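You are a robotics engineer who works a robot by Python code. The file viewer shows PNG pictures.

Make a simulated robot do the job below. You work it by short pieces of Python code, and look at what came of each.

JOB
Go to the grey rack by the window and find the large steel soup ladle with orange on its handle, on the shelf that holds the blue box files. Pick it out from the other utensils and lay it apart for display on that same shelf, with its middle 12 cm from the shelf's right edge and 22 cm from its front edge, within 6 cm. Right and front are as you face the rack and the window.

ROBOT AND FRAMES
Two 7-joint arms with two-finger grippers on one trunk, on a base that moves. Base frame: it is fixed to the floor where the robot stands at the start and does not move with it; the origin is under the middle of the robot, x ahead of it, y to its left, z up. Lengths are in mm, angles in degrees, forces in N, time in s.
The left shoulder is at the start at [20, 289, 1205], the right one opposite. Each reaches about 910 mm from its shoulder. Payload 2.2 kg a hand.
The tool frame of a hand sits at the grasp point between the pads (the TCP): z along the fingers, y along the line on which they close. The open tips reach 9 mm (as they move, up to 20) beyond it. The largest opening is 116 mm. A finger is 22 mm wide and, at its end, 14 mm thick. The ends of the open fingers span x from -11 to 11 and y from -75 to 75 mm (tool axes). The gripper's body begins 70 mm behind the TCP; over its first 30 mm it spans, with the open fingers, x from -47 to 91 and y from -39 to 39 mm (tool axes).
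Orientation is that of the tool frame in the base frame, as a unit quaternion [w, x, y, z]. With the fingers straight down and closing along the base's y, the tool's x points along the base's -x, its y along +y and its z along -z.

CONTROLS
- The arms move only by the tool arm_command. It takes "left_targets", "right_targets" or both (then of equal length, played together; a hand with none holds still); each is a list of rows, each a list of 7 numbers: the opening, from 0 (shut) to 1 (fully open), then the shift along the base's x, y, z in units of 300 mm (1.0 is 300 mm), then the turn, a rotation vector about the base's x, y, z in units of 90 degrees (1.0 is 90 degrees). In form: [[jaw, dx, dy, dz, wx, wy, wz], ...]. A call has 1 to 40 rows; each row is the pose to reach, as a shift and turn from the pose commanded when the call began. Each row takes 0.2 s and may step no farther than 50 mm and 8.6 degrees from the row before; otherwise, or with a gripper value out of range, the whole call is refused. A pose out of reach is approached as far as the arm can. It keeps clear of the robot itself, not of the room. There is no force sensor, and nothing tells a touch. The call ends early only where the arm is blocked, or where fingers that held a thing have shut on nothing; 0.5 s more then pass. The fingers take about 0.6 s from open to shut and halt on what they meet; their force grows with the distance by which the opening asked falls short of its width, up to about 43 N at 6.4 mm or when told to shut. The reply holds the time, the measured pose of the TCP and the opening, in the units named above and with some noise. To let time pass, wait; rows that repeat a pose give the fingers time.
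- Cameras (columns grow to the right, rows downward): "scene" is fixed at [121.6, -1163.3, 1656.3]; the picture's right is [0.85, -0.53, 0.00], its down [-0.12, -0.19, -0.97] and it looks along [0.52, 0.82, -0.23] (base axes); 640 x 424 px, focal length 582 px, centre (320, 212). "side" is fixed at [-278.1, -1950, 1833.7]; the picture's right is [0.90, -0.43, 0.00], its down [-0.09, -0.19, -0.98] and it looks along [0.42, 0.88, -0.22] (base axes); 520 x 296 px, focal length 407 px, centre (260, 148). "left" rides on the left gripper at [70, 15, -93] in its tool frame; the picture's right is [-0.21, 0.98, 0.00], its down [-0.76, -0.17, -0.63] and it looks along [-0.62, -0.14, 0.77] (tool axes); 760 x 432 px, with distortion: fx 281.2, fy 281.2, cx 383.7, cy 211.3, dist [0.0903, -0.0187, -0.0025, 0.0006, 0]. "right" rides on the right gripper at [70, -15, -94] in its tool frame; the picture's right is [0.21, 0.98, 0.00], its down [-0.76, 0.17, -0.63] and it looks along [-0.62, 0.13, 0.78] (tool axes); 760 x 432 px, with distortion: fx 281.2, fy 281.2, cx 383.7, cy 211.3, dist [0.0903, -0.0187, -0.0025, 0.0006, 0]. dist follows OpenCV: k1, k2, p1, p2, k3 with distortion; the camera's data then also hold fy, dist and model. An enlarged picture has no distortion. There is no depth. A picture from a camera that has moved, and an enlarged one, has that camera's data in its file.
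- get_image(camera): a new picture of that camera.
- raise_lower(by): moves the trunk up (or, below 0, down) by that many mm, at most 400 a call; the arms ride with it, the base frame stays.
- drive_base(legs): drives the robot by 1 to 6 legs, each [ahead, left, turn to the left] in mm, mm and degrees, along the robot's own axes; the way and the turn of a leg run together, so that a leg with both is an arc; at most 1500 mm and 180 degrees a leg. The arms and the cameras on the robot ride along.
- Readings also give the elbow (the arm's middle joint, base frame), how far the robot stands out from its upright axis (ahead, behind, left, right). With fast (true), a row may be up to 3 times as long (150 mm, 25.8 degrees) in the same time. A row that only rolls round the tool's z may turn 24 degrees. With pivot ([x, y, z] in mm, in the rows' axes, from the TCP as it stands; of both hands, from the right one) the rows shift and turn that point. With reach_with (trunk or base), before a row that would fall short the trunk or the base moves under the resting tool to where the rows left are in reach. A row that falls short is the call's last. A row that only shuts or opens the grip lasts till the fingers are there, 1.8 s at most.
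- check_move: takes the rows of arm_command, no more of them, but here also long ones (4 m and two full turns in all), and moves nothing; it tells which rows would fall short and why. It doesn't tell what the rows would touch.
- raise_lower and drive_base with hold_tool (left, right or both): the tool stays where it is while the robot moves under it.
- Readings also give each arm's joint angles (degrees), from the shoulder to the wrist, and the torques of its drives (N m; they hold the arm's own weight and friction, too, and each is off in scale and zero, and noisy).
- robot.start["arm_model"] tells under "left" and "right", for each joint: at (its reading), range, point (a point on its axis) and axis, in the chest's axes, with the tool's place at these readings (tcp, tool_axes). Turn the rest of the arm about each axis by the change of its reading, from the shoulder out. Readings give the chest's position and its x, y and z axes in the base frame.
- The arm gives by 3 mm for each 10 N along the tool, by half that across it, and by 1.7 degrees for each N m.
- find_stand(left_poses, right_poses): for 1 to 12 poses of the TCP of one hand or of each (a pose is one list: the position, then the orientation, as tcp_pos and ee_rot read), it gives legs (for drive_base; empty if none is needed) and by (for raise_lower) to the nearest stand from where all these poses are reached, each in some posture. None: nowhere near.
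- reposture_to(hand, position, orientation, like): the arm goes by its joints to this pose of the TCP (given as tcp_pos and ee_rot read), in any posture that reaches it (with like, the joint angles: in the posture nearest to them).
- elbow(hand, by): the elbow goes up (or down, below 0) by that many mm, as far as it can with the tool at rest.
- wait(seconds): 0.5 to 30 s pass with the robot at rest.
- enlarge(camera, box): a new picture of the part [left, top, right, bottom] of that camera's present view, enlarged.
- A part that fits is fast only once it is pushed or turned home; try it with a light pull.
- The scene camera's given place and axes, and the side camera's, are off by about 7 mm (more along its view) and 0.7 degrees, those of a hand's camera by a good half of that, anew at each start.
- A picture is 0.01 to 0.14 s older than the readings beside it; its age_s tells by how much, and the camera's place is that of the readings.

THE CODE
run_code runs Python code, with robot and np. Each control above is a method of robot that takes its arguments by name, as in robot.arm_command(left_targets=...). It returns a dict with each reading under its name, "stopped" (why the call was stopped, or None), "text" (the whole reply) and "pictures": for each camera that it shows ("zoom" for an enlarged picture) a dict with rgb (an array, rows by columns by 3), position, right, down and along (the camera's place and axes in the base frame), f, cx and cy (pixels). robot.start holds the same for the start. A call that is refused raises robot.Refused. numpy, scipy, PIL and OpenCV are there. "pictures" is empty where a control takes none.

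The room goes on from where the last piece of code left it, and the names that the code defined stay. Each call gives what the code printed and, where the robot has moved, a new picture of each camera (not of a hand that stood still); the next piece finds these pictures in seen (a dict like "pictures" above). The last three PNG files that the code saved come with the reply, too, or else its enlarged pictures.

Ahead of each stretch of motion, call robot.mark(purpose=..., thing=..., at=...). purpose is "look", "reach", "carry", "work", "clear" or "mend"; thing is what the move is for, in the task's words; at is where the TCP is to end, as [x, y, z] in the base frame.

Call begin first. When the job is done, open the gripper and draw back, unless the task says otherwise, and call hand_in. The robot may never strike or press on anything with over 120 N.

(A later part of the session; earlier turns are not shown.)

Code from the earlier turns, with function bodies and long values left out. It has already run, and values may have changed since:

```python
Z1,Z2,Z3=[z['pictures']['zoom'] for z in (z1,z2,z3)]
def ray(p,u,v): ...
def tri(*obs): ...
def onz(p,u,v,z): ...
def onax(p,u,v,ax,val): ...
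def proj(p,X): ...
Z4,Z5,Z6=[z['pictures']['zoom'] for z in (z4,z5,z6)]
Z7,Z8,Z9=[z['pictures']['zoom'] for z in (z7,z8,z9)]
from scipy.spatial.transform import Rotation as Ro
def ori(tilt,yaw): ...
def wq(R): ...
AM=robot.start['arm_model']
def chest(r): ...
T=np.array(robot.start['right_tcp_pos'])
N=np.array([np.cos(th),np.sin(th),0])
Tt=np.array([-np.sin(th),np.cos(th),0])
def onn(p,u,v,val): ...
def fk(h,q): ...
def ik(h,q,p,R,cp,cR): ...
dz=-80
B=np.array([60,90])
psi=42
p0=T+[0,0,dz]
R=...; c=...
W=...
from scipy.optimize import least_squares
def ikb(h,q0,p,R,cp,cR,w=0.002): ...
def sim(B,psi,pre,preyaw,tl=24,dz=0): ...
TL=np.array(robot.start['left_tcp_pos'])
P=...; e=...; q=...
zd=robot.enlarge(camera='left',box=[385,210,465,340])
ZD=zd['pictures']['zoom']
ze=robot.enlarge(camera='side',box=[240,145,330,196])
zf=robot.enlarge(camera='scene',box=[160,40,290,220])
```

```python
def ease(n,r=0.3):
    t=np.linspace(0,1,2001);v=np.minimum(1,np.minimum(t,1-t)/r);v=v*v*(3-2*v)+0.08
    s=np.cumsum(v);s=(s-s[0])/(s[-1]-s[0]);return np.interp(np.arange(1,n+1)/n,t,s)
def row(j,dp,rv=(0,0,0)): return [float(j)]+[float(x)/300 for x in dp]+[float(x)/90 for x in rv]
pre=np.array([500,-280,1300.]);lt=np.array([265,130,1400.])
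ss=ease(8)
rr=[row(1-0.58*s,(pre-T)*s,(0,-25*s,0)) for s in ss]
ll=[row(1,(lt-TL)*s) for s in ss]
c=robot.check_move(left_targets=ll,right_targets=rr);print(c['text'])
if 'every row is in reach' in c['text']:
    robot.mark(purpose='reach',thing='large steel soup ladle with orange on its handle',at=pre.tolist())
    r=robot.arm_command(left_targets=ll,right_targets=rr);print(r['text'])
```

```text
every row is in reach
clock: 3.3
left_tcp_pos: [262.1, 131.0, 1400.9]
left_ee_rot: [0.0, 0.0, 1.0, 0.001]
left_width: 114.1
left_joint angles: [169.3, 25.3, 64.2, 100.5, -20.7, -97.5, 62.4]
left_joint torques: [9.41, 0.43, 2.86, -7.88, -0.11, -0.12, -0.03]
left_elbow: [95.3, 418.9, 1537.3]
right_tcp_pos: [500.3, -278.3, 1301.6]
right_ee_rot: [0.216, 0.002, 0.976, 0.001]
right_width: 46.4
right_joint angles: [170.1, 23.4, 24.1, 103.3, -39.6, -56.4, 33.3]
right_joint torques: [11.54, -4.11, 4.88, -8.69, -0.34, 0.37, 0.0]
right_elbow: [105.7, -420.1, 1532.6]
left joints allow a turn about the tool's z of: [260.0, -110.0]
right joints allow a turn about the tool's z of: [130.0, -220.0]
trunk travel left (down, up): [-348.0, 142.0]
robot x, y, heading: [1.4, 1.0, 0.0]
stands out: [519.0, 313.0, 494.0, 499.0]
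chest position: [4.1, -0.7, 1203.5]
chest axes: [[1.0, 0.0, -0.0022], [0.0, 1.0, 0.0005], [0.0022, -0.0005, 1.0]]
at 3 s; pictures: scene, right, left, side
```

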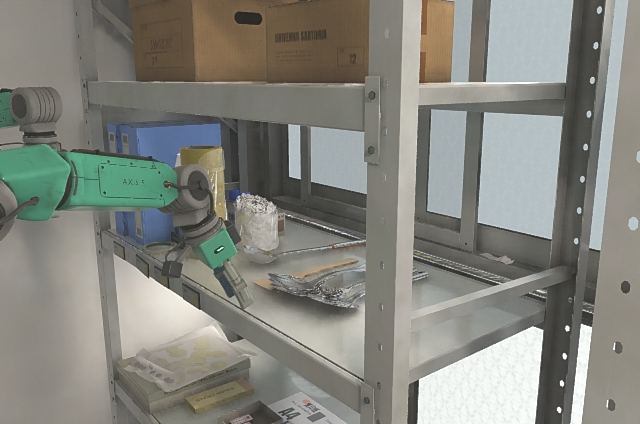

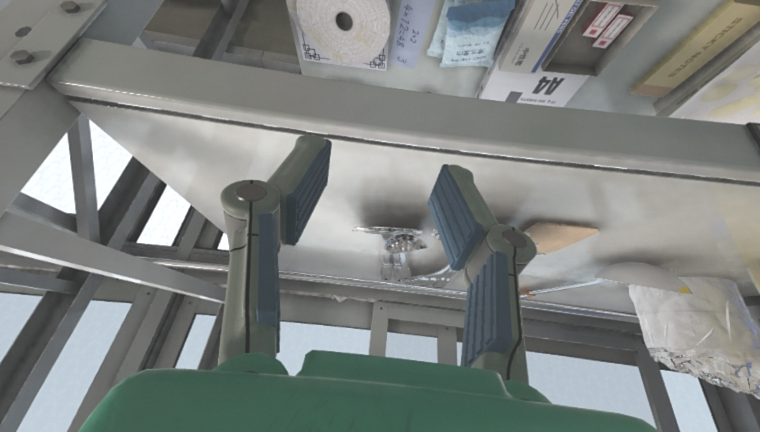

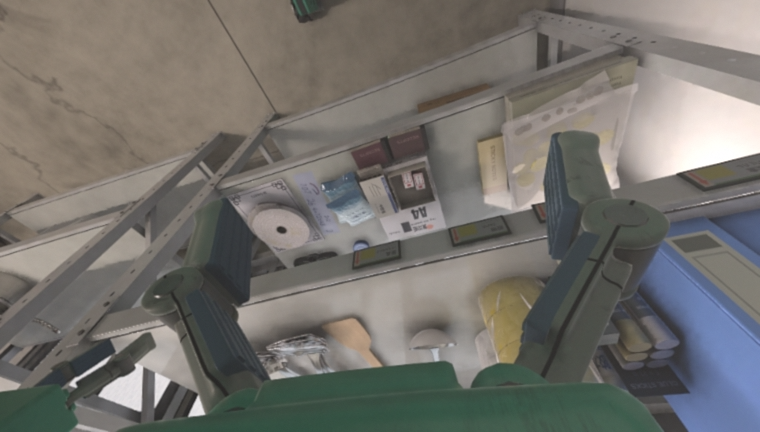

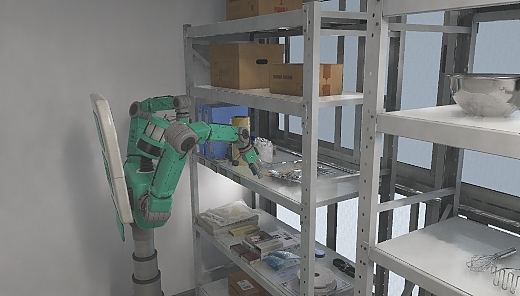

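```python
S1=dict(seen)
zg=robot.enlarge(camera='left',box=[240,0,520,160]);ZG=zg['pictures']['zoom']
zh=robot.enlarge(camera='right',box=[500,200,740,336]);ZH=zh['pictures']['zoom']
for z in (0,100,200,300): print(z,onz(S1['left'],301,22,z),onz(S1['left'],322,14,z))
print('post feet',[ (p,round(p@N),round(p@Tt)) for p in (onz(S1['left'],272,116,0),onz(S1['left'],520,20,0),onz(S1['left'],548,5,0))])
print('corner',tri((Z5,233,98),(S1['right'],68,98)))
print('spat',tri((S1['right'],599,229),(Z2,103,15)),tri((S1['left'],356,318),(Z2,103,15)))
for z in (1195,1200):
    for p in [(68,98),(400,146),(758,184)]:
        X=onz(S1['right'],*p,z);print(z,X,round(X@N,1),round(X@Tt,1))
    for p in [(233,98),(500,123),(758,146)]:
        X=onz(Z5,*p,z);print(' ',z,X,round(X@N,1),round(X@Tt,1))
```

```text
0 [ 281.9 -236.     0. ] [ 274.3 -137.7    0. ]
100 [ 275.9 -210.3  100. ] [ 268.9 -118.7  100. ]
200 [ 269.9 -184.7  200. ] [263.4 -99.6 200. ]
300 [ 264. -159.  300.] [258.  -80.5 300. ]
post feet [(array([ 625. , -550.4,    0. ]), 561, -616), (array([484.2, 680. ,   0. ]), 556, 623), (array([460.4, 784.6,   0. ]), 544, 729)]
corner (array([ 615.2, -515.9, 1197.2]), [0.3, 0.3])
spat (array([ 651.9,  -11. , 1208.6]), [2.1, 2.1]) (array([ 648.8,   -7.1, 1216.4]), [2.0, 2.0])
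1195 [ 617.9 -519.1 1195. ] 557.2 -583.8
1195 [ 588.6 -257.  1195. ] 556.8 -320.0
1195 [ 554.7   42.5 1195. ] 556.0 -18.6
  1195 [ 616.9 -516.7 1195. ] 556.5 -581.3
  1195 [ 589.6 -272.2 1195. ] 556.2 -335.3
  1195 [ 559.8  -15.8 1195. ] 554.7 -77.1
1200 [ 611.  -512.1 1200. ] 551.1 -576.1
1200 [ 582.7 -258.2 1200. ] 550.8 -320.6
1200 [ 549.8   32.1 1200. ] 550.0 -28.4
  1200 [ 613.8 -514.4 1200. ] 553.6 -578.6
  1200 [ 586.9 -273.4 1200. ] 553.4 -336.2
  1200 [ 557.5  -20.7 1200. ] 551.9 -81.8
at 3 s; pictures: 029_zoom.png, 030_zoom.png
```

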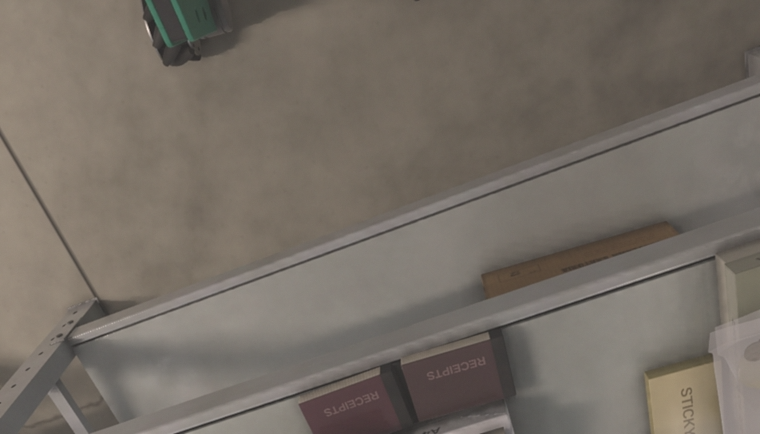

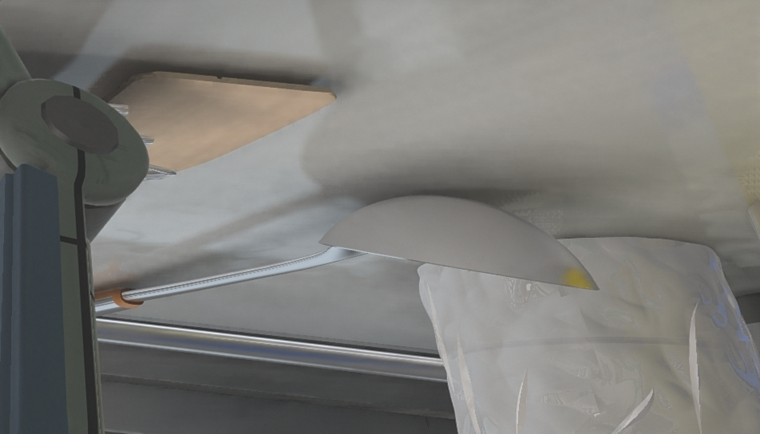

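```python
robot.mark(purpose='reach',thing='large steel soup ladle with orange on its handle',at=[693,-52,1301])
r=robot.drive_base(legs=[[172,160,6.3]]);print(r['text'])
```

```text
clock: 5.6
left_tcp_pos: [408.2, 326.8, 1400.7]
left_ee_rot: [0.0, -0.057, 0.998, 0.0]
left_width: 114.1
left_joint angles: [169.3, 25.3, 64.2, 100.5, -20.7, -97.5, 62.4]
left_joint torques: [10.15, -0.52, 2.97, -7.98, -0.11, 0.04, 0.0]
left_elbow: [208.7, 596.6, 1535.0]
right_tcp_pos: [690.7, -51.3, 1303.7]
right_ee_rot: [0.216, -0.055, 0.975, 0.013]
right_width: 46.4
right_joint angles: [170.1, 23.4, 24.1, 103.3, -39.5, -56.5, 33.3]
right_joint torques: [11.22, -3.94, 4.43, -8.72, -0.38, 0.39, -0.04]
right_elbow: [314.5, -236.9, 1534.3]
trunk travel left (down, up): [-348.0, 142.0]
robot x, y, heading: [163.9, 164.1, 6.6]
stands out: [519.0, 308.0, 495.0, 498.0]
chest position: [165.3, 167.2, 1202.3]
chest axes: [[0.9935, 0.1137, -0.0022], [-0.1137, 0.9935, 0.0], [0.0022, 0.0003, 1.0]]
at 6 s; pictures: scene, right, left, side
```

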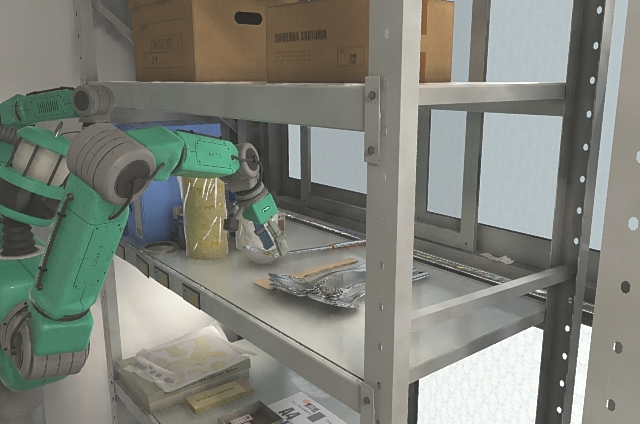

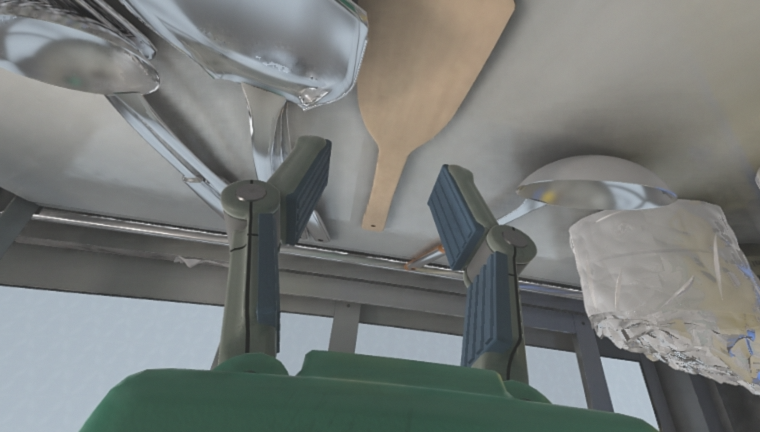

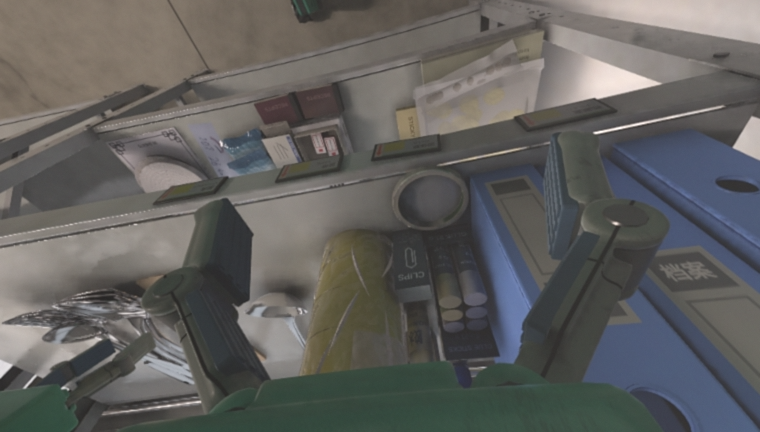

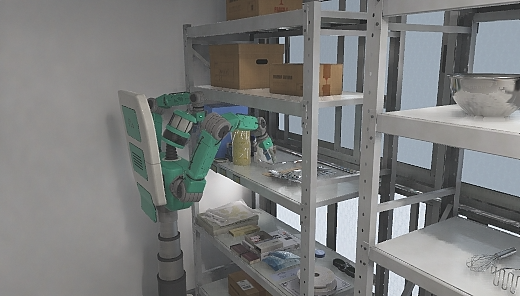

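```python
S2=dict(seen);r2=r
zi=robot.enlarge(camera='right',box=[350,170,570,295]);ZI=zi['pictures']['zoom']
zj=robot.enlarge(camera='right',box=[490,130,750,278]);ZJ=zj['pictures']['zoom']
zk=robot.enlarge(camera='scene',box=[120,90,390,270]);ZK=zk['pictures']['zoom']
```

```text
at 6 s; pictures: 033_zoom.png, 034_zoom.png, 035_zoom.png
```

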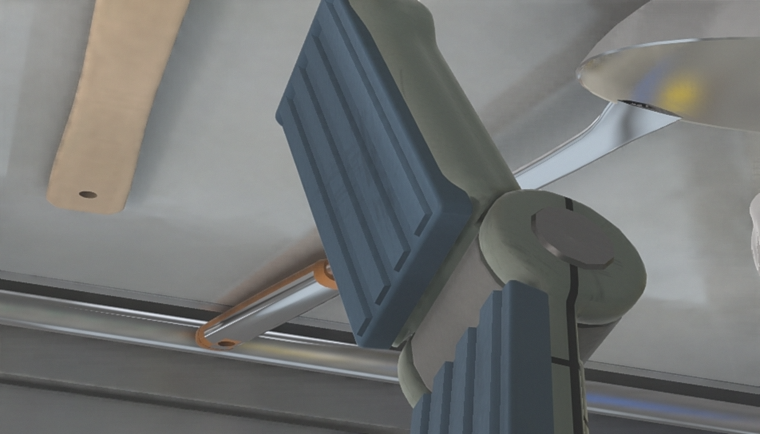

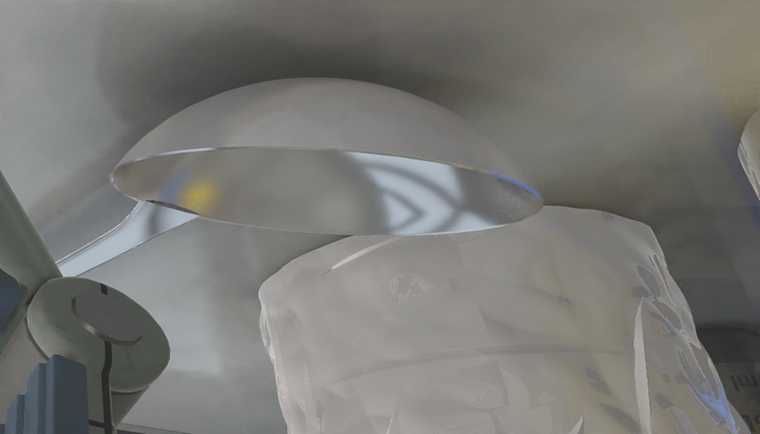

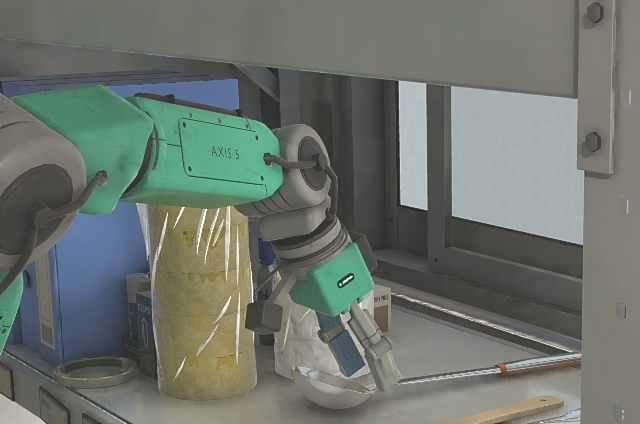

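```python
print('spat hole',tri((ZI,88,194),(Z5,611,355)),tri((ZI,88,194),(ZD,229,306)),tri((ZI,88,194),(ZD,229,306),(Z9,524,211),(Z5,611,355)))
print('end hole',tri((ZI,226,343),(ZD,429,401)))
print('ring',tri((ZI,332,275),(ZD,411,308)),tri((ZH,125,298),(ZD,411,308)),tri((Z9,442,150),(ZD,411,308)))
print('neck',tri((ZI,648,110),(ZD,378,134)),tri((ZH,346,250),(ZD,378,134)),tri((Z9,186,189),(ZD,378,134)))
print('front rim',tri((Z9,36,149),(ZD,368,60)))
for u,v in [(383,165),(392,210),(400,255),(408,300)]:
    print(onz(ZD,u,v,1218))
for u,v in [(186,189),(230,178),(300,168),(370,161),(430,154),(442,150),(590,128),(125,229)]:
    print(onax(Z9,u,v,1,120))
```

```text
spat hole (array([9.3080e+02, 1.0000e+00, 1.2087e+03]), [1.5, 1.5]) (array([9.3920e+02, 1.2000e+00, 1.2061e+03]), [2.6, 2.6]) (array([ 941.8,    2.4, 1202.9]), [0.8, 4.6, 5.5, 5.6])
end hole (array([1082.1,  121.4, 1213.2]), [1.9, 1.9])
ring (array([ 961.5,  120.9, 1210.5]), [2.3, 2.3]) (array([ 956.5,  120.8, 1214.5]), [1.5, 1.5]) (array([ 969.2,  120.2, 1203.1]), [4.3, 4.3])
neck (array([ 779.4,  120.3, 1217.3]), [3.0, 3.0]) (array([ 782.6,  120. , 1218.3]), [0.1, 0.1]) (array([ 794.3,  119.8, 1205.4]), [1.8, 1.8])
front rim (array([ 703.4,  122.5, 1242. ]), [1.0, 1.0])
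[ 809.1  119.5 1218. ]
[ 850.   119.8 1218. ]
[ 894.8  119.6 1218. ]
[ 944.2  119.3 1218. ]
[ 793.1  120.  1204.1]
[ 821.6  120.  1205.9]
[ 867.9  120.  1204.3]
[ 915.8  120.  1200.9]
[ 958.1  120.  1198.5]
[ 966.7  120.  1199.6]
[1076.9  120.  1196.4]
[ 754.2  120.  1187.1]
at 6 s; pictures: none, as the robot has not moved
```

```python
def rot(r,h='right'):
    q=r[h+'_ee_rot'];return Ro.from_quat([q[1],q[2],q[3],q[0]])
def bez(P,n=400):
    P=np.array(P,float);t=np.linspace(0,1,n)[:,None,None];Q=np.repeat(P[None],n,0)
    while Q.shape[1]>1: Q=Q[:,:-1]*(1-t)+Q[:,1:]*t
    return Q[:,0]
def along(C,ss):
    L=np.r_[0,np.cumsum(np.linalg.norm(np.diff(C,axis=0),axis=1))]
    return np.stack([np.interp(ss*L[-1],L,C[:,i]) for i in range(3)],1)
p0=np.array(r['right_tcp_pos']);rv=(ori(24,0)*rot(r).inv()).as_rotvec(degrees=True)
hov=np.array([878,120,1258.])
ss=ease(10);pts=along(bez([p0,[800,60,1304],[870,120,1305],hov]),ss)
rr=[row(0.42,p-p0,rv*s) for p,s in zip(pts,ss)]
c=robot.check_move(right_targets=rr+[row(.42,np.array(p)-p0,rv+[0,0,y]) for p,y in (([883,120,1222],0),([883,120,1295],0),([830,-130,1295],3),([815,-372,1295],6),([815,-372,1222],6))]);print(c['text'])
if 'every row is in reach' in c['text']:
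    robot.mark(purpose='reach',thing='large steel soup ladle with orange on its handle',at=[883,120,1223])
    r=robot.arm_command(right_targets=rr);print(r['text'])
    zl=robot.enlarge(camera='scene',box=[235,195,375,288]);ZL=zl['pictures']['zoom']
    zm=robot.enlarge(camera='right',box=[230,0,570,240]);ZM=zm['pictures']['zoom']
```

```text
every row is in reach
clock: 9.0
left_tcp_pos: [408.5, 326.9, 1400.5]
left_ee_rot: [0.0, -0.057, 0.998, 0.0]
left_width: 114.1
left_joint angles: [169.5, 25.3, 64.3, 100.7, -20.6, -97.4, 62.5]
left_joint torques: [9.51, -0.28, 2.7, -8.13, -0.1, -0.07, 0.02]
left_elbow: [206.7, 593.2, 1540.9]
right_tcp_pos: [876.6, 119.0, 1257.4]
right_ee_rot: [0.207, 0.001, 0.978, -0.001]
right_width: 46.4
right_joint angles: [132.8, -4.0, 29.6, 47.5, -31.9, -67.8, 33.6]
right_joint torques: [21.08, 3.14, 2.01, -8.72, -0.37, 0.4, -0.03]
right_elbow: [489.8, -44.4, 1431.4]
right joints allow a turn about the tool's z of: [150.0, -210.0]
trunk travel left (down, up): [-348.0, 142.0]
robot x, y, heading: [161.7, 166.4, 6.3]
stands out: [727.0, 308.0, 496.0, 349.0]
chest position: [166.6, 166.8, 1204.2]
chest axes: [[0.9935, 0.1136, -0.0036], [-0.1136, 0.9935, -0.0007], [0.0035, 0.0011, 1.0]]
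at 9 s; pictures: scene, right, side, 038_zoom.png, 039_zoom.png
```

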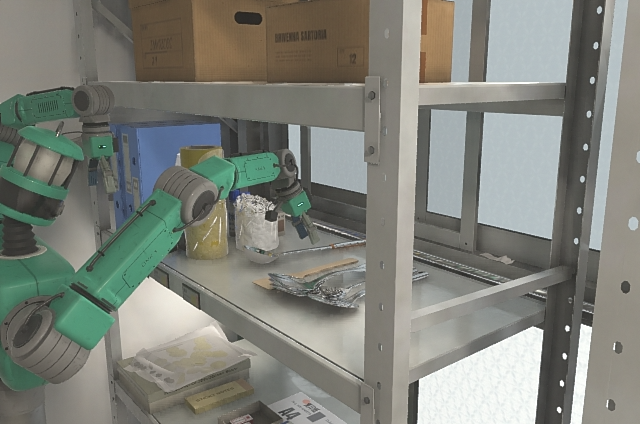

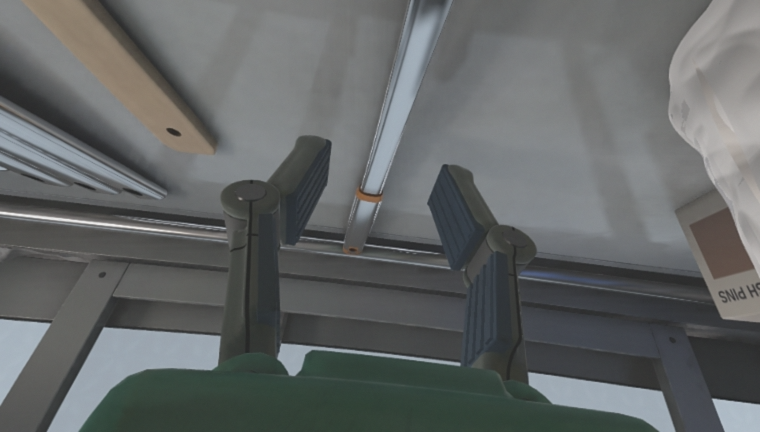

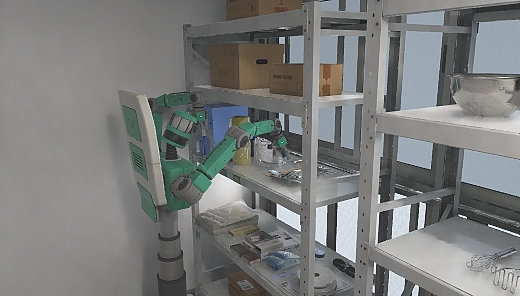

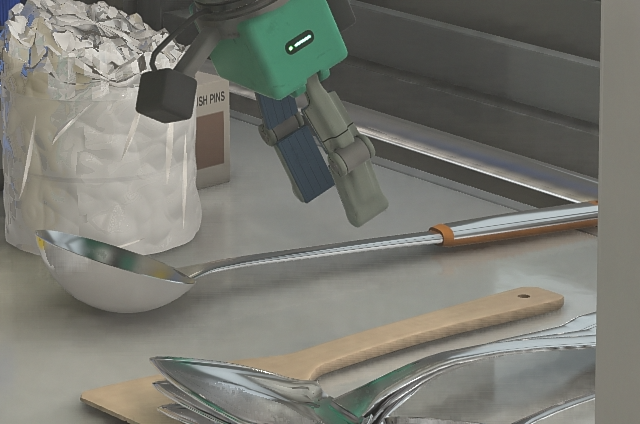

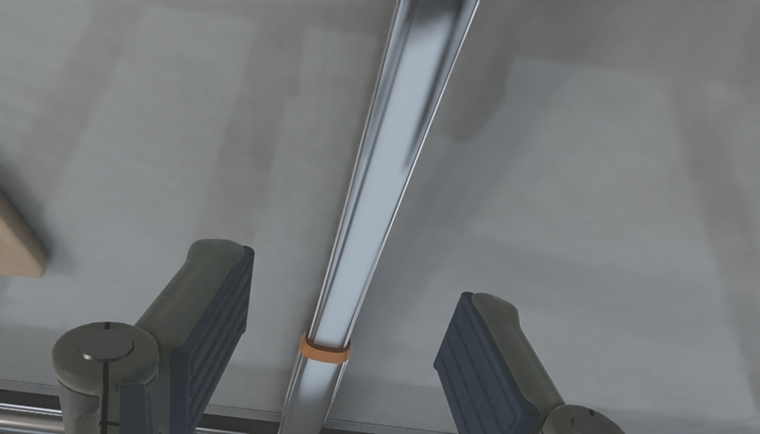

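```python
S3=dict(seen);r3=r
Rr=rot(r).as_matrix();p0=np.array(r['right_tcp_pos'])
for z in (1212,1217):
    print(z,[onz(ZM,*p,z) for p in [(396,2),(478,2),(345,200),(401,200),(309,335),(349,340)]])
print('tips seen by hand cam (tool frame)')
for (u,v),y in (((254,249),-23.2),((463,293),23.2)):
    o,d=ray(ZM,u,v);o=Rr.T@(o-p0);d=Rr.T@d;print((o+d*(11-o[0])/d[0]).round(1))
print('scene: far tip low corner',onax(ZL,307,203,1,119+23.2),'upper',onax(ZL,334,186,1,119+23.2),'near tip low',onax(ZL,356,227,1,119-35))
print('pred low corner',p0+Rr@[11,0,19])
print('shaft',[onax(ZL,*p,1,120) for p in [(300,253),(340,248),(370,245)]],'near lower edge',onax(ZL,345,255,1,112),'bowl bottom',onax(ZL,125,313,1,110))
print('spat hole',tri((S3['right'],174,132),(ZI,88,194)),tri((S3['right'],174,132),(ZD,229,306)))
print('end hole',tri((S3['right'],353,249),(ZI,226,343)),'ring',tri((ZM,325,351),(ZI,332,275)))
```

```text
1212 [array([ 825. ,  112.3, 1212. ]), array([ 821.6,  126. , 1212. ]), array([ 872.1,  112. , 1212. ]), array([ 868.2,  125.6, 1212. ]), array([ 939.1,  111.2, 1212. ]), array([ 937.6,  125.8, 1212. ])]
1217 [array([ 822.4,  111.9, 1217. ]), array([ 819.2,  124.9, 1217. ]), array([ 867.2,  111.6, 1217. ]), array([ 863.5,  124.5, 1217. ]), array([ 930.9,  110.8, 1217. ]), array([ 929.5,  124.7, 1217. ])]
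tips seen by hand cam (tool frame)
[ 11.  -26.8  26.4]
[11.  26.2 25.1]
scene: far tip low corner [ 885.9  142.2 1226.2] upper [ 904.5  142.2 1233.9] near tip low [ 884.2   84.  1226.2]
pred low corner [ 874.2413565   118.97191332 1235.57258577]
shaft [array([ 867.9,  120. , 1204. ]), array([ 895.1,  120. , 1202.6]), array([ 915.9,  120. , 1201.1])] near lower edge [ 893.7  112.  1200.6] bowl bottom [ 748.9  110.  1191. ]
spat hole (array([9.2710e+02, 1.0000e-01, 1.2074e+03]), [1.4, 1.4]) (array([ 923.8,    3.7, 1213.7]), [4.6, 4.6])
end hole (array([1070.6,  118.4, 1212.9]), [1.8, 1.8]) ring (array([ 953.4,  118.5, 1210.3]), [1.1, 1.1])
at 9 s; pictures: none, as the robot has not moved
```

```python
d=np.array([4.5,0,-33.5])
rr=[row(.42,d*.35),row(.42,d*.8),row(.36,d),row(0,d)]
robot.mark(purpose='reach',thing='large steel soup ladle with orange on its handle',at=(p0+d).tolist())
r=robot.arm_command(right_targets=rr);print(r['text'])
zn=robot.enlarge(camera='scene',box=[235,195,375,288]);ZN=zn['pictures']['zoom']
```

```text
clock: 10.6
left_tcp_pos: [408.6, 326.9, 1400.5]
left_ee_rot: [0.001, -0.057, 0.998, 0.0]
left_width: 114.1
left_joint angles: [169.5, 25.3, 64.3, 100.7, -20.6, -97.4, 62.5]
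left_joint torques: [9.34, -0.01, 2.34, -7.88, -0.07, -0.04, 0.03]
left_elbow: [206.7, 593.2, 1540.9]
right_tcp_pos: [880.1, 118.1, 1223.4]
right_ee_rot: [0.206, 0.0, 0.978, -0.002]
right_width: 12.5
right_joint angles: [131.9, -3.7, 28.4, 51.6, -32.3, -63.2, 35.2]
right_joint torques: [21.73, 2.58, 2.15, -9.52, -0.35, 0.45, 0.04]
right_elbow: [498.6, -46.0, 1426.8]
right joints allow a turn about the tool's z of: [150.0, -210.0]
trunk travel left (down, up): [-348.0, 142.0]
robot x, y, heading: [161.7, 166.4, 6.3]
stands out: [728.0, 308.0, 496.0, 349.0]
chest position: [166.7, 166.8, 1204.2]
chest axes: [[0.9935, 0.1136, -0.0037], [-0.1136, 0.9935, -0.0007], [0.0036, 0.0011, 1.0]]
at 11 s; pictures: scene, right, side, 042_zoom.png
```

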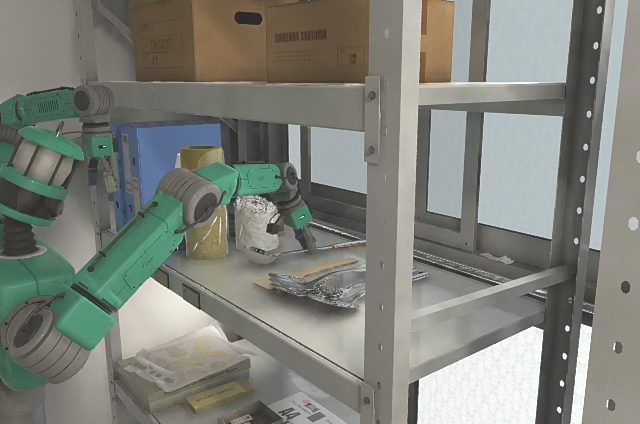

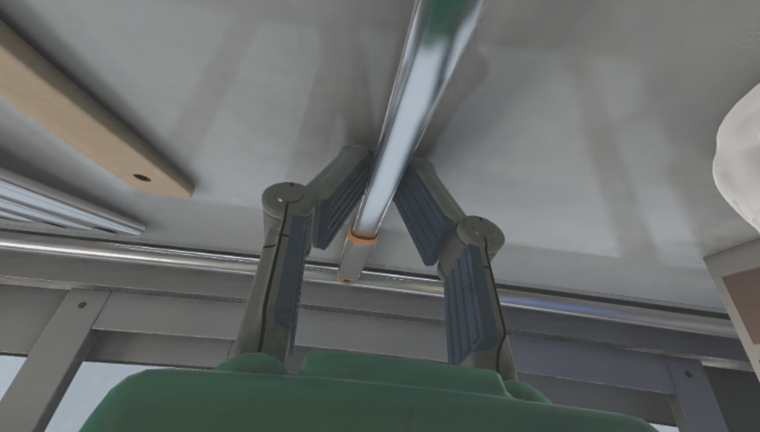

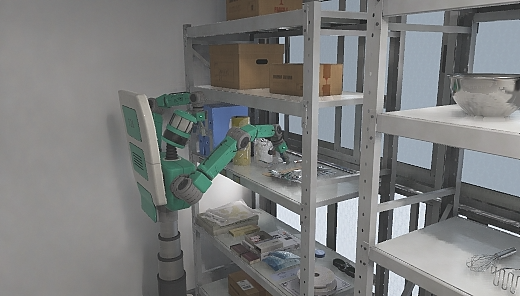

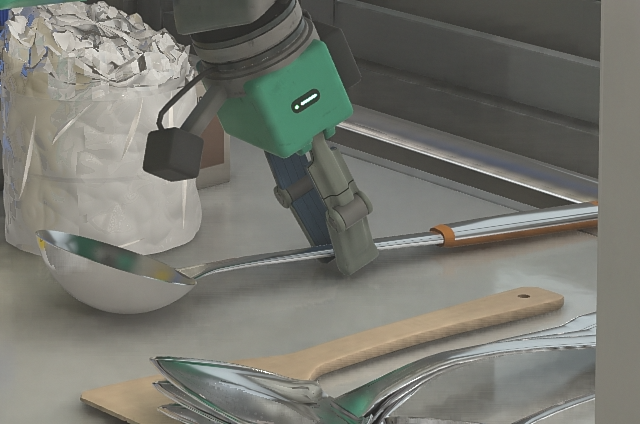

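```python
S4=dict(seen);rg_=r
G=np.array(r['right_tcp_pos'])
up=np.array([872,70,1299.])
pts=along(bez([G,G+[0,0,55],[877,102,1297],up]),ease(6))
robot.mark(purpose='carry',thing='large steel soup ladle with orange on its handle',at=[818,-374,1224])
r=robot.arm_command(right_targets=[row(0,p-G) for p in pts]);print(r['text'])
zo=robot.enlarge(camera='scene',box=[225,170,405,310]);ZO=zo['pictures']['zoom']
```

```text
clock: 12.8
left_tcp_pos: [408.6, 326.9, 1399.2]
left_ee_rot: [0.0, -0.057, 0.998, 0.0]
left_width: 114.1
left_joint angles: [169.5, 25.3, 64.3, 100.7, -20.6, -97.4, 62.5]
left_joint torques: [9.5, -0.44, 3.06, -8.02, -0.07, -0.08, 0.06]
left_elbow: [206.7, 593.2, 1540.9]
right_tcp_pos: [873.5, 70.1, 1299.5]
right_ee_rot: [0.206, 0.0, 0.978, -0.002]
right_width: 12.5
right_joint angles: [136.1, 1.0, 30.7, 48.1, -33.2, -71.4, 30.0]
right_joint torques: [22.44, 1.35, 2.9, -9.67, -0.42, 0.57, 0.0]
right_elbow: [487.8, -77.1, 1450.1]
right joints allow a turn about the tool's z of: [160.0, -210.0]
trunk travel left (down, up): [-348.0, 142.0]
robot x, y, heading: [161.7, 166.4, 6.3]
stands out: [716.0, 308.0, 495.0, 356.0]
chest position: [166.9, 166.4, 1204.3]
chest axes: [[0.9935, 0.1135, -0.0038], [-0.1135, 0.9935, -0.0003], [0.0038, 0.0007, 1.0]]
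at 13 s; pictures: scene, right, side, 045_zoom.png
```

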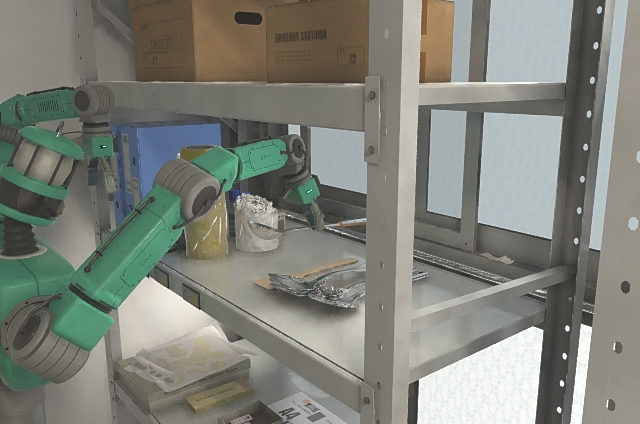

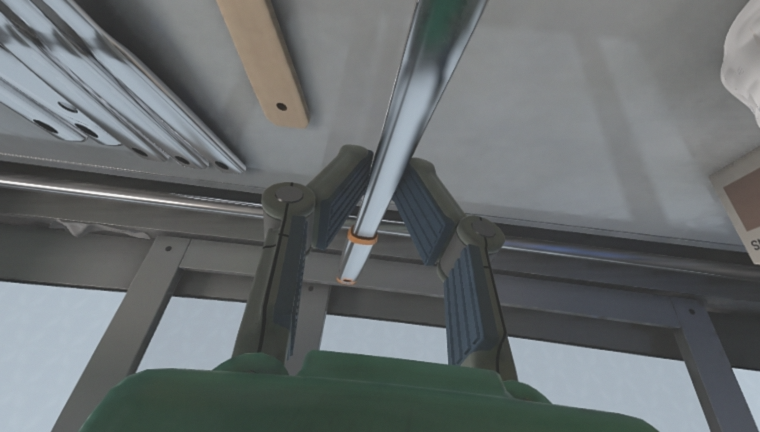

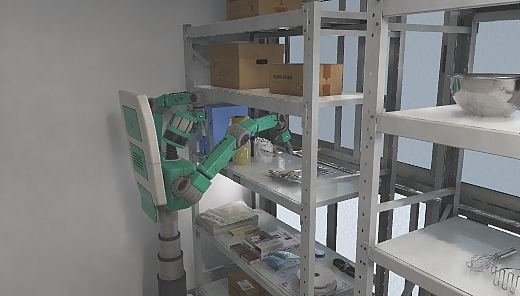

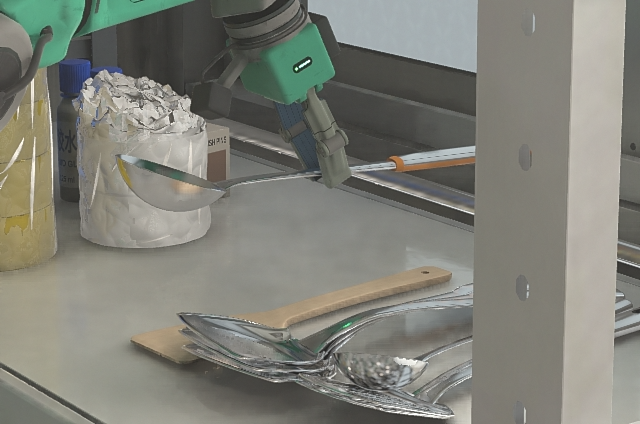

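```python
p0=np.array(r['right_tcp_pos'])
goal=763*N-462*Tt+[0,0,1224.5];print(goal)
a=np.array([820,-300,1297.])
C=np.r_[bez([p0,a]),bez([a,[goal[0]+2,goal[1]+12,1297],goal+[0,0,55],goal])]
ss=ease(18,0.35);pts=along(C,ss)
rv=np.array([0,0,6.3])
rr=[row(0,p-p0,rv*min(1,s/0.85)) for p,s in zip(pts,ss)]
print(np.linalg.norm(np.diff(np.r_[[p0],pts],axis=0),axis=1).round(0))
c=robot.check_move(right_targets=rr);print(c['text'])
if 'every row is in reach' in c['text']:
    robot.mark(purpose='carry',thing='large steel soup ladle with orange on its handle',at=goal.tolist())
    r=robot.arm_command(right_targets=rr);print(r['text'])
    zp=robot.enlarge(camera='scene',box=[290,220,530,380]);ZP=zp['pictures']['zoom']
    zq=robot.enlarge(camera='side',box=[260,135,380,203]);ZQ=zq['pictures']['zoom']
```

```text
[ 809.08946074 -375.48268206 1224.5       ]
[ 4.  9. 16. 25. 33. 39. 41. 41. 41. 41. 41. 41. 39. 33. 25. 16.  9.  4.]
every row is in reach
clock: 16.9
left_tcp_pos: [408.8, 324.8, 1400.3]
left_ee_rot: [0.001, -0.057, 0.998, 0.001]
left_width: 114.1
left_joint angles: [169.4, 25.6, 64.2, 100.8, -20.8, -97.4, 62.4]
left_joint torques: [9.14, 0.05, 2.7, -7.96, -0.09, -0.03, 0.01]
left_elbow: [208.2, 595.8, 1538.7]
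right_tcp_pos: [808.1, -377.7, 1224.6]
right_ee_rot: [0.208, -0.052, 0.977, 0.01]
right_width: 12.5
right_joint angles: [153.0, 48.3, 15.3, 70.0, -47.8, -63.4, -5.3]
right_joint torques: [13.77, -13.8, 7.02, -6.54, 0.03, 0.48, -0.08]
right_elbow: [382.3, -368.4, 1410.9]
right joints allow a turn about the tool's z of: [230.0, -170.0]
trunk travel left (down, up): [-348.0, 142.0]
robot x, y, heading: [161.7, 166.4, 6.3]
stands out: [600.0, 308.0, 493.0, 661.0]
chest position: [165.4, 163.7, 1203.6]
chest axes: [[0.9935, 0.1135, -0.0028], [-0.1135, 0.9935, 0.0026], [0.0031, -0.0022, 1.0]]
at 17 s; pictures: scene, right, side, 049_zoom.png, 050_zoom.png
```

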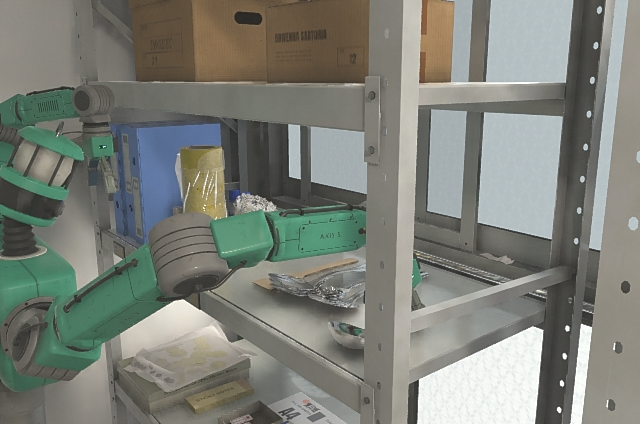

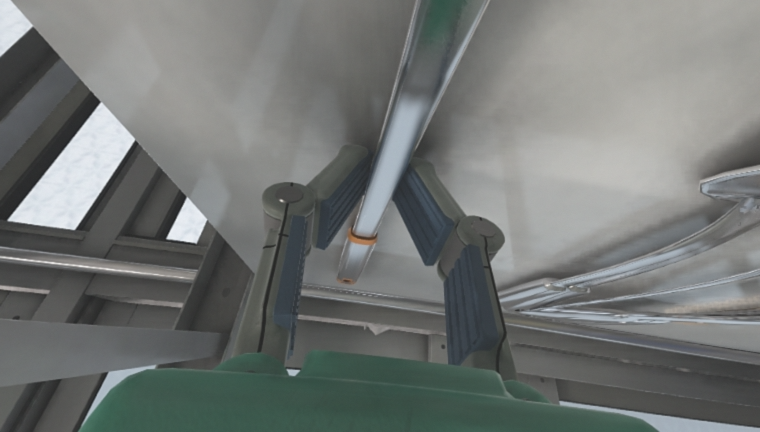

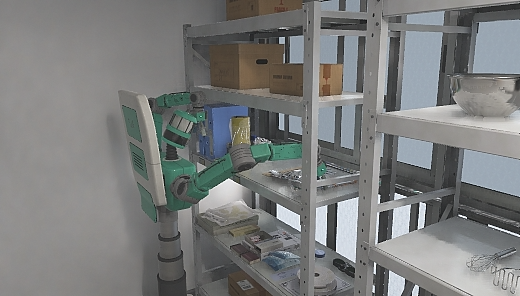

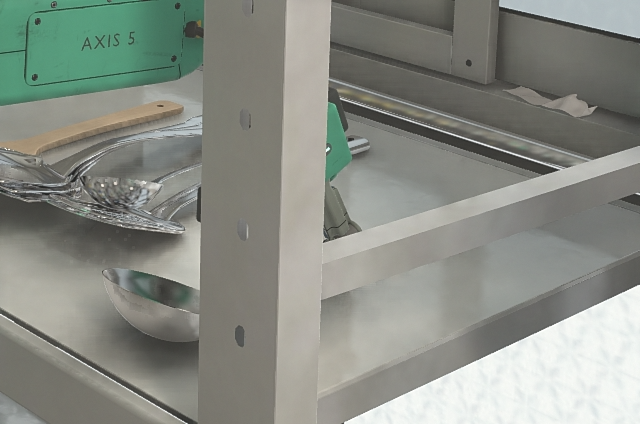

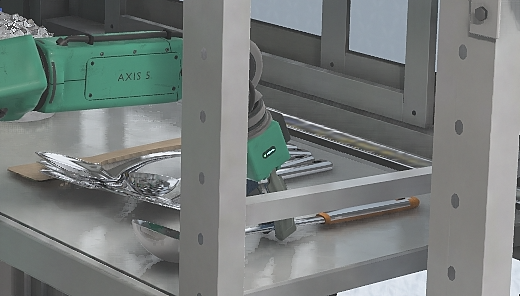

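```python
S5=dict(seen)
nt=lambda X:(round(float(X@N)),round(float(X@Tt)),round(float(X[2])))
print('right edge',[nt(onz(S5['right'],*p,1196)) for p in [(32,27),(135,140),(207,221)]])
print('shaft',[nt(onz(S5['right'],*p,1213)) for p in [(452,2),(398,150)]])
print('end',nt(onz(ZQ,417,202,1203)),'front rim',nt(onz(ZP,104,270,1240)),nt(onz(ZQ,133,221,1246)))
p0=np.array(r['right_tcp_pos']);cp,cR=chest(r)
for end in ([600,-250,1305],[580,-220,1305],[620,-290,1305]):
    pts=along(bez([p0,p0+[-5,0,70],p0+[-50,12,85],end]),ease(11))
    q=np.array(r['right_joint angles']);print(end)
    for i,p in enumerate(pts):
        q,e,P=ikb('right',q,p,rot(r),cp,cR)
        if i in (3,4,5,7,10): print('  ',p.round(0),q.round(0),round(e,1),P[3].round(0))
    print(robot.check_move(right_targets=[row(.5,p-p0) for p in pts])['text'])
```

```text
right edge [(740, -580, 1196), (791, -580, 1196), (885, -580, 1196)]
shaft [(692, -465, 1213), (738, -464, 1213)]
end (1021, -444, 1203) front rim (590, -442, 1240) (605, -431, 1246)
[600, -250, 1305]
   [ 764. -358. 1292.] [163.  47.  14.  74. -48. -70.  -2.] 0.0 [ 345. -368. 1438.]
   [ 733. -341. 1300.] [170.  48.  13.  82. -51. -71.   3.] 0.0 [ 316. -378. 1441.]
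   [ 703. -322. 1304.] [170.  60.  28.  90. -65. -82.  14.] 0.0 [ 309. -418. 1392.]
   [ 643. -281. 1306.] [170.  69.  43. 104. -72. -93.  27.] 0.0 [ 299. -445. 1346.]
   [ 600. -250. 1305.] [170.  73.  49. 113. -72. -97.  36.] 0.0 [ 295. -453. 1330.]
every row is in reach
[580, -220, 1305]
   [ 755. -351. 1294.] [165.  47.  13.  77. -48. -70.  -1.] 0.0 [ 336. -369. 1441.]
   [ 722. -329. 1301.] [170.  54.  20.  86. -58. -75.   9.] 0.0 [ 314. -397. 1420.]
   [ 690. -306. 1304.] [170.  62.  32.  94. -68. -84.  18.] 0.0 [ 307. -425. 1382.]
   [ 626. -257. 1306.] [170.  70.  45. 108. -71. -93.  32.] 0.0 [ 299. -445. 1346.]
   [ 580. -220. 1305.] [170.  71.  52. 117. -69. -97.  42.] 0.0 [ 295. -450. 1338.]
every row is in reach
[620, -290, 1305]
   [ 773. -366. 1289.] [161.  47.  15.  72. -47. -70.  -4.] 0.0 [ 354. -366. 1435.]
   [ 745. -354. 1299.] [167.  48.  12.  78. -49. -70.  -0.] 0.0 [ 327. -373. 1442.]
   [ 717. -341. 1303.] [170.  56.  23.  85. -61. -78.   9.] 0.0 [ 312. -407. 1407.]
   [ 661. -312. 1306.] [170.  69.  40.  98. -73. -92.  21.] 0.0 [ 300. -445. 1346.]
   [ 620. -290. 1305.] [170.  74.  47. 107. -74. -98.  28.] 0.0 [ 294. -457. 1320.]
every row is in reach
at 17 s; pictures: scene, side
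```

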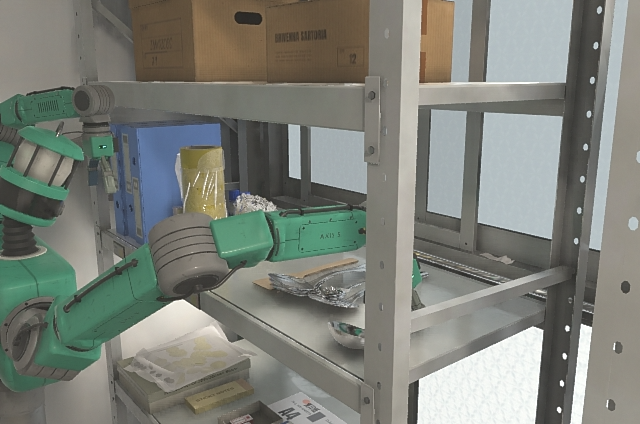

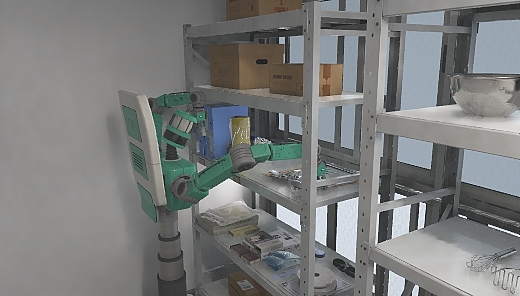

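```python
end=np.array([590,-265,1305.])
ss=ease(11);pts=along(bez([p0,p0+[-5,0,72],p0+[-45,10,88],end]),ss)
rr=[row(.42,[0,0,0])]+[row(.42+.58*np.clip((s-.15)/.6,0,1),p-p0) for p,s in zip(pts,ss)]
c=robot.check_move(right_targets=rr);print(c['text'])
if 'every row is in reach' in c['text']:
    robot.mark(purpose='clear',thing='large steel soup ladle with orange on its handle',at=end.tolist())
    r=robot.arm_command(right_targets=rr);print(r['text'])
    zr=robot.enlarge(camera='scene',box=[290,220,530,380]);ZR=zr['pictures']['zoom']
    zs=robot.enlarge(camera='side',box=[260,135,380,203]);ZS=zs['pictures']['zoom']
    zt=robot.enlarge(camera='right',box=[0,0,400,280]);ZT=zt['pictures']['zoom']
```

```text
every row is in reach
clock: 20.9
left_tcp_pos: [408.9, 324.8, 1400.2]
left_ee_rot: [0.0, -0.057, 0.998, 0.001]
left_width: 114.1
left_joint angles: [169.3, 25.5, 64.2, 100.6, -20.8, -97.4, 62.3]
left_joint torques: [9.81, -0.15, 2.51, -7.91, -0.09, -0.06, 0.0]
left_elbow: [209.5, 592.9, 1538.8]
right_tcp_pos: [590.6, -262.8, 1303.9]
right_ee_rot: [0.208, -0.055, 0.977, 0.013]
right_width: 114.0
right_joint angles: [163.7, 76.9, 59.8, 113.3, -73.2, -102.7, 35.6]
right_joint torques: [7.51, -13.29, 6.8, -3.46, -0.41, 0.41, -0.04]
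right_elbow: [304.0, -459.6, 1303.4]
right joints allow a turn about the tool's z of: [130.0, -200.0]
trunk travel left (down, up): [-348.0, 142.0]
robot x, y, heading: [161.7, 166.4, 6.3]
stands out: [392.0, 308.0, 492.0, 714.0]
chest position: [164.6, 163.3, 1204.0]
chest axes: [[0.9935, 0.1136, -0.002], [-0.1136, 0.9935, 0.0021], [0.0023, -0.0019, 1.0]]
at 21 s; pictures: scene, right, side, 058_zoom.png, 059_zoom.png, 060_zoom.png
```

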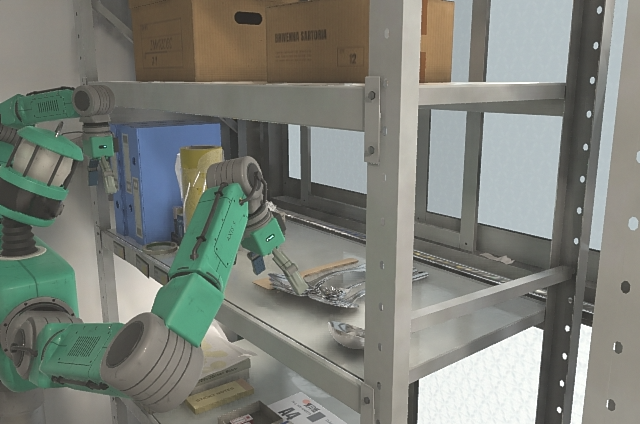

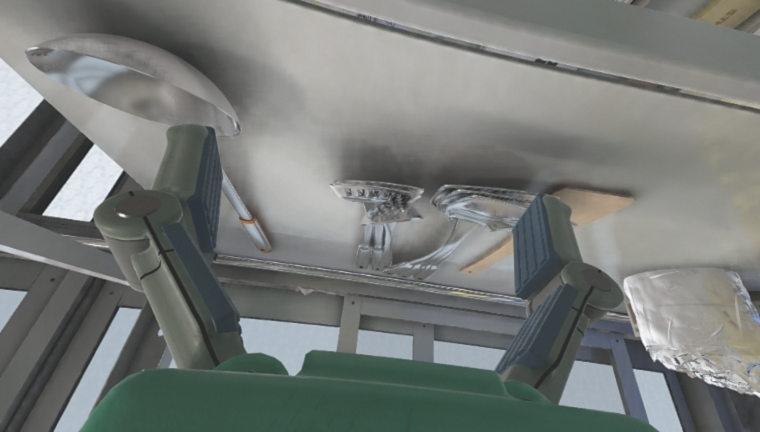

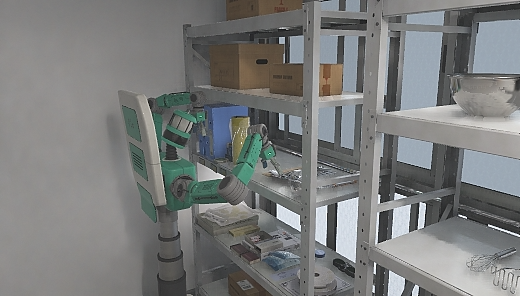

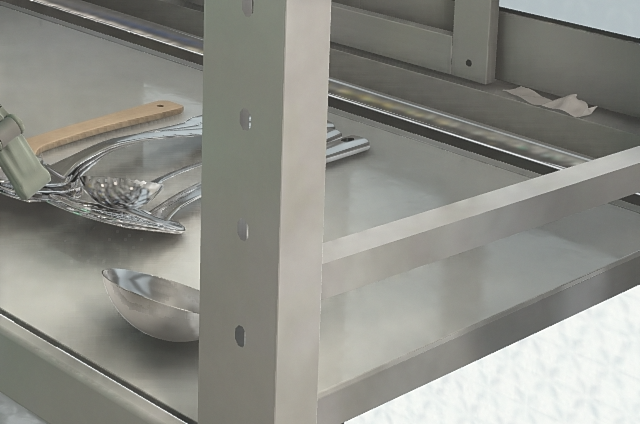

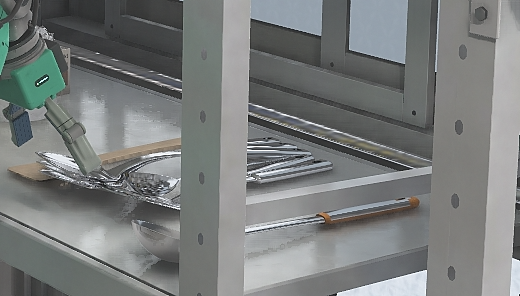

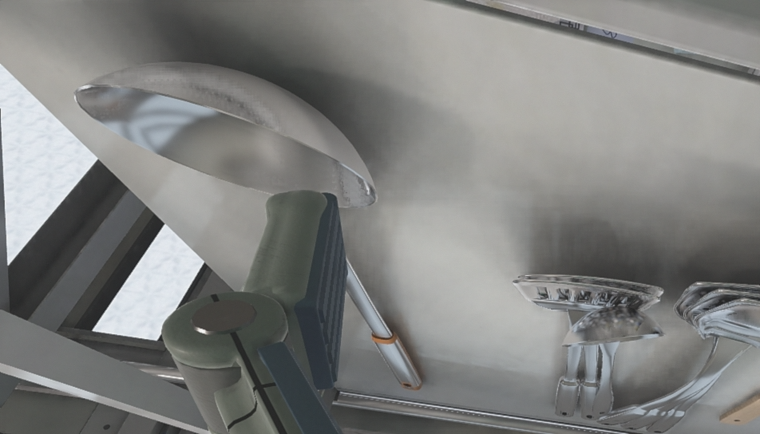

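```python
print('front edge',[nt(onz(ZT,*p,1196)) for p in [(450,3),(755,80)]])
print('right edge',[nt(onz(ZT,*p,1196)) for p in [(2,66),(99,159),(205,263)]])
print('ring',nt(onz(ZT,385,339,1209)),'end',nt(onz(ZT,412,388,1207)))
print('bowl sides',nt(onz(ZT,75,95,1228)),nt(onz(ZT,377,198,1234)))
print('end tri',nt(tri((ZT,412,388),(ZS,417,202))[0]))
```

```text
front edge [(555, -390, 1196), (555, -278, 1196)]
right edge [(629, -583, 1196), (681, -582, 1196), (781, -583, 1196)]
ring (841, -467, 1209) end (984, -468, 1207)
bowl sides (602, -519, 1228) (619, -417, 1234)
end tri (993, -470, 1209)
at 21 s; pictures: none, as the robot has not moved
```

Request:
hand_in()

```text
Handed in.
```

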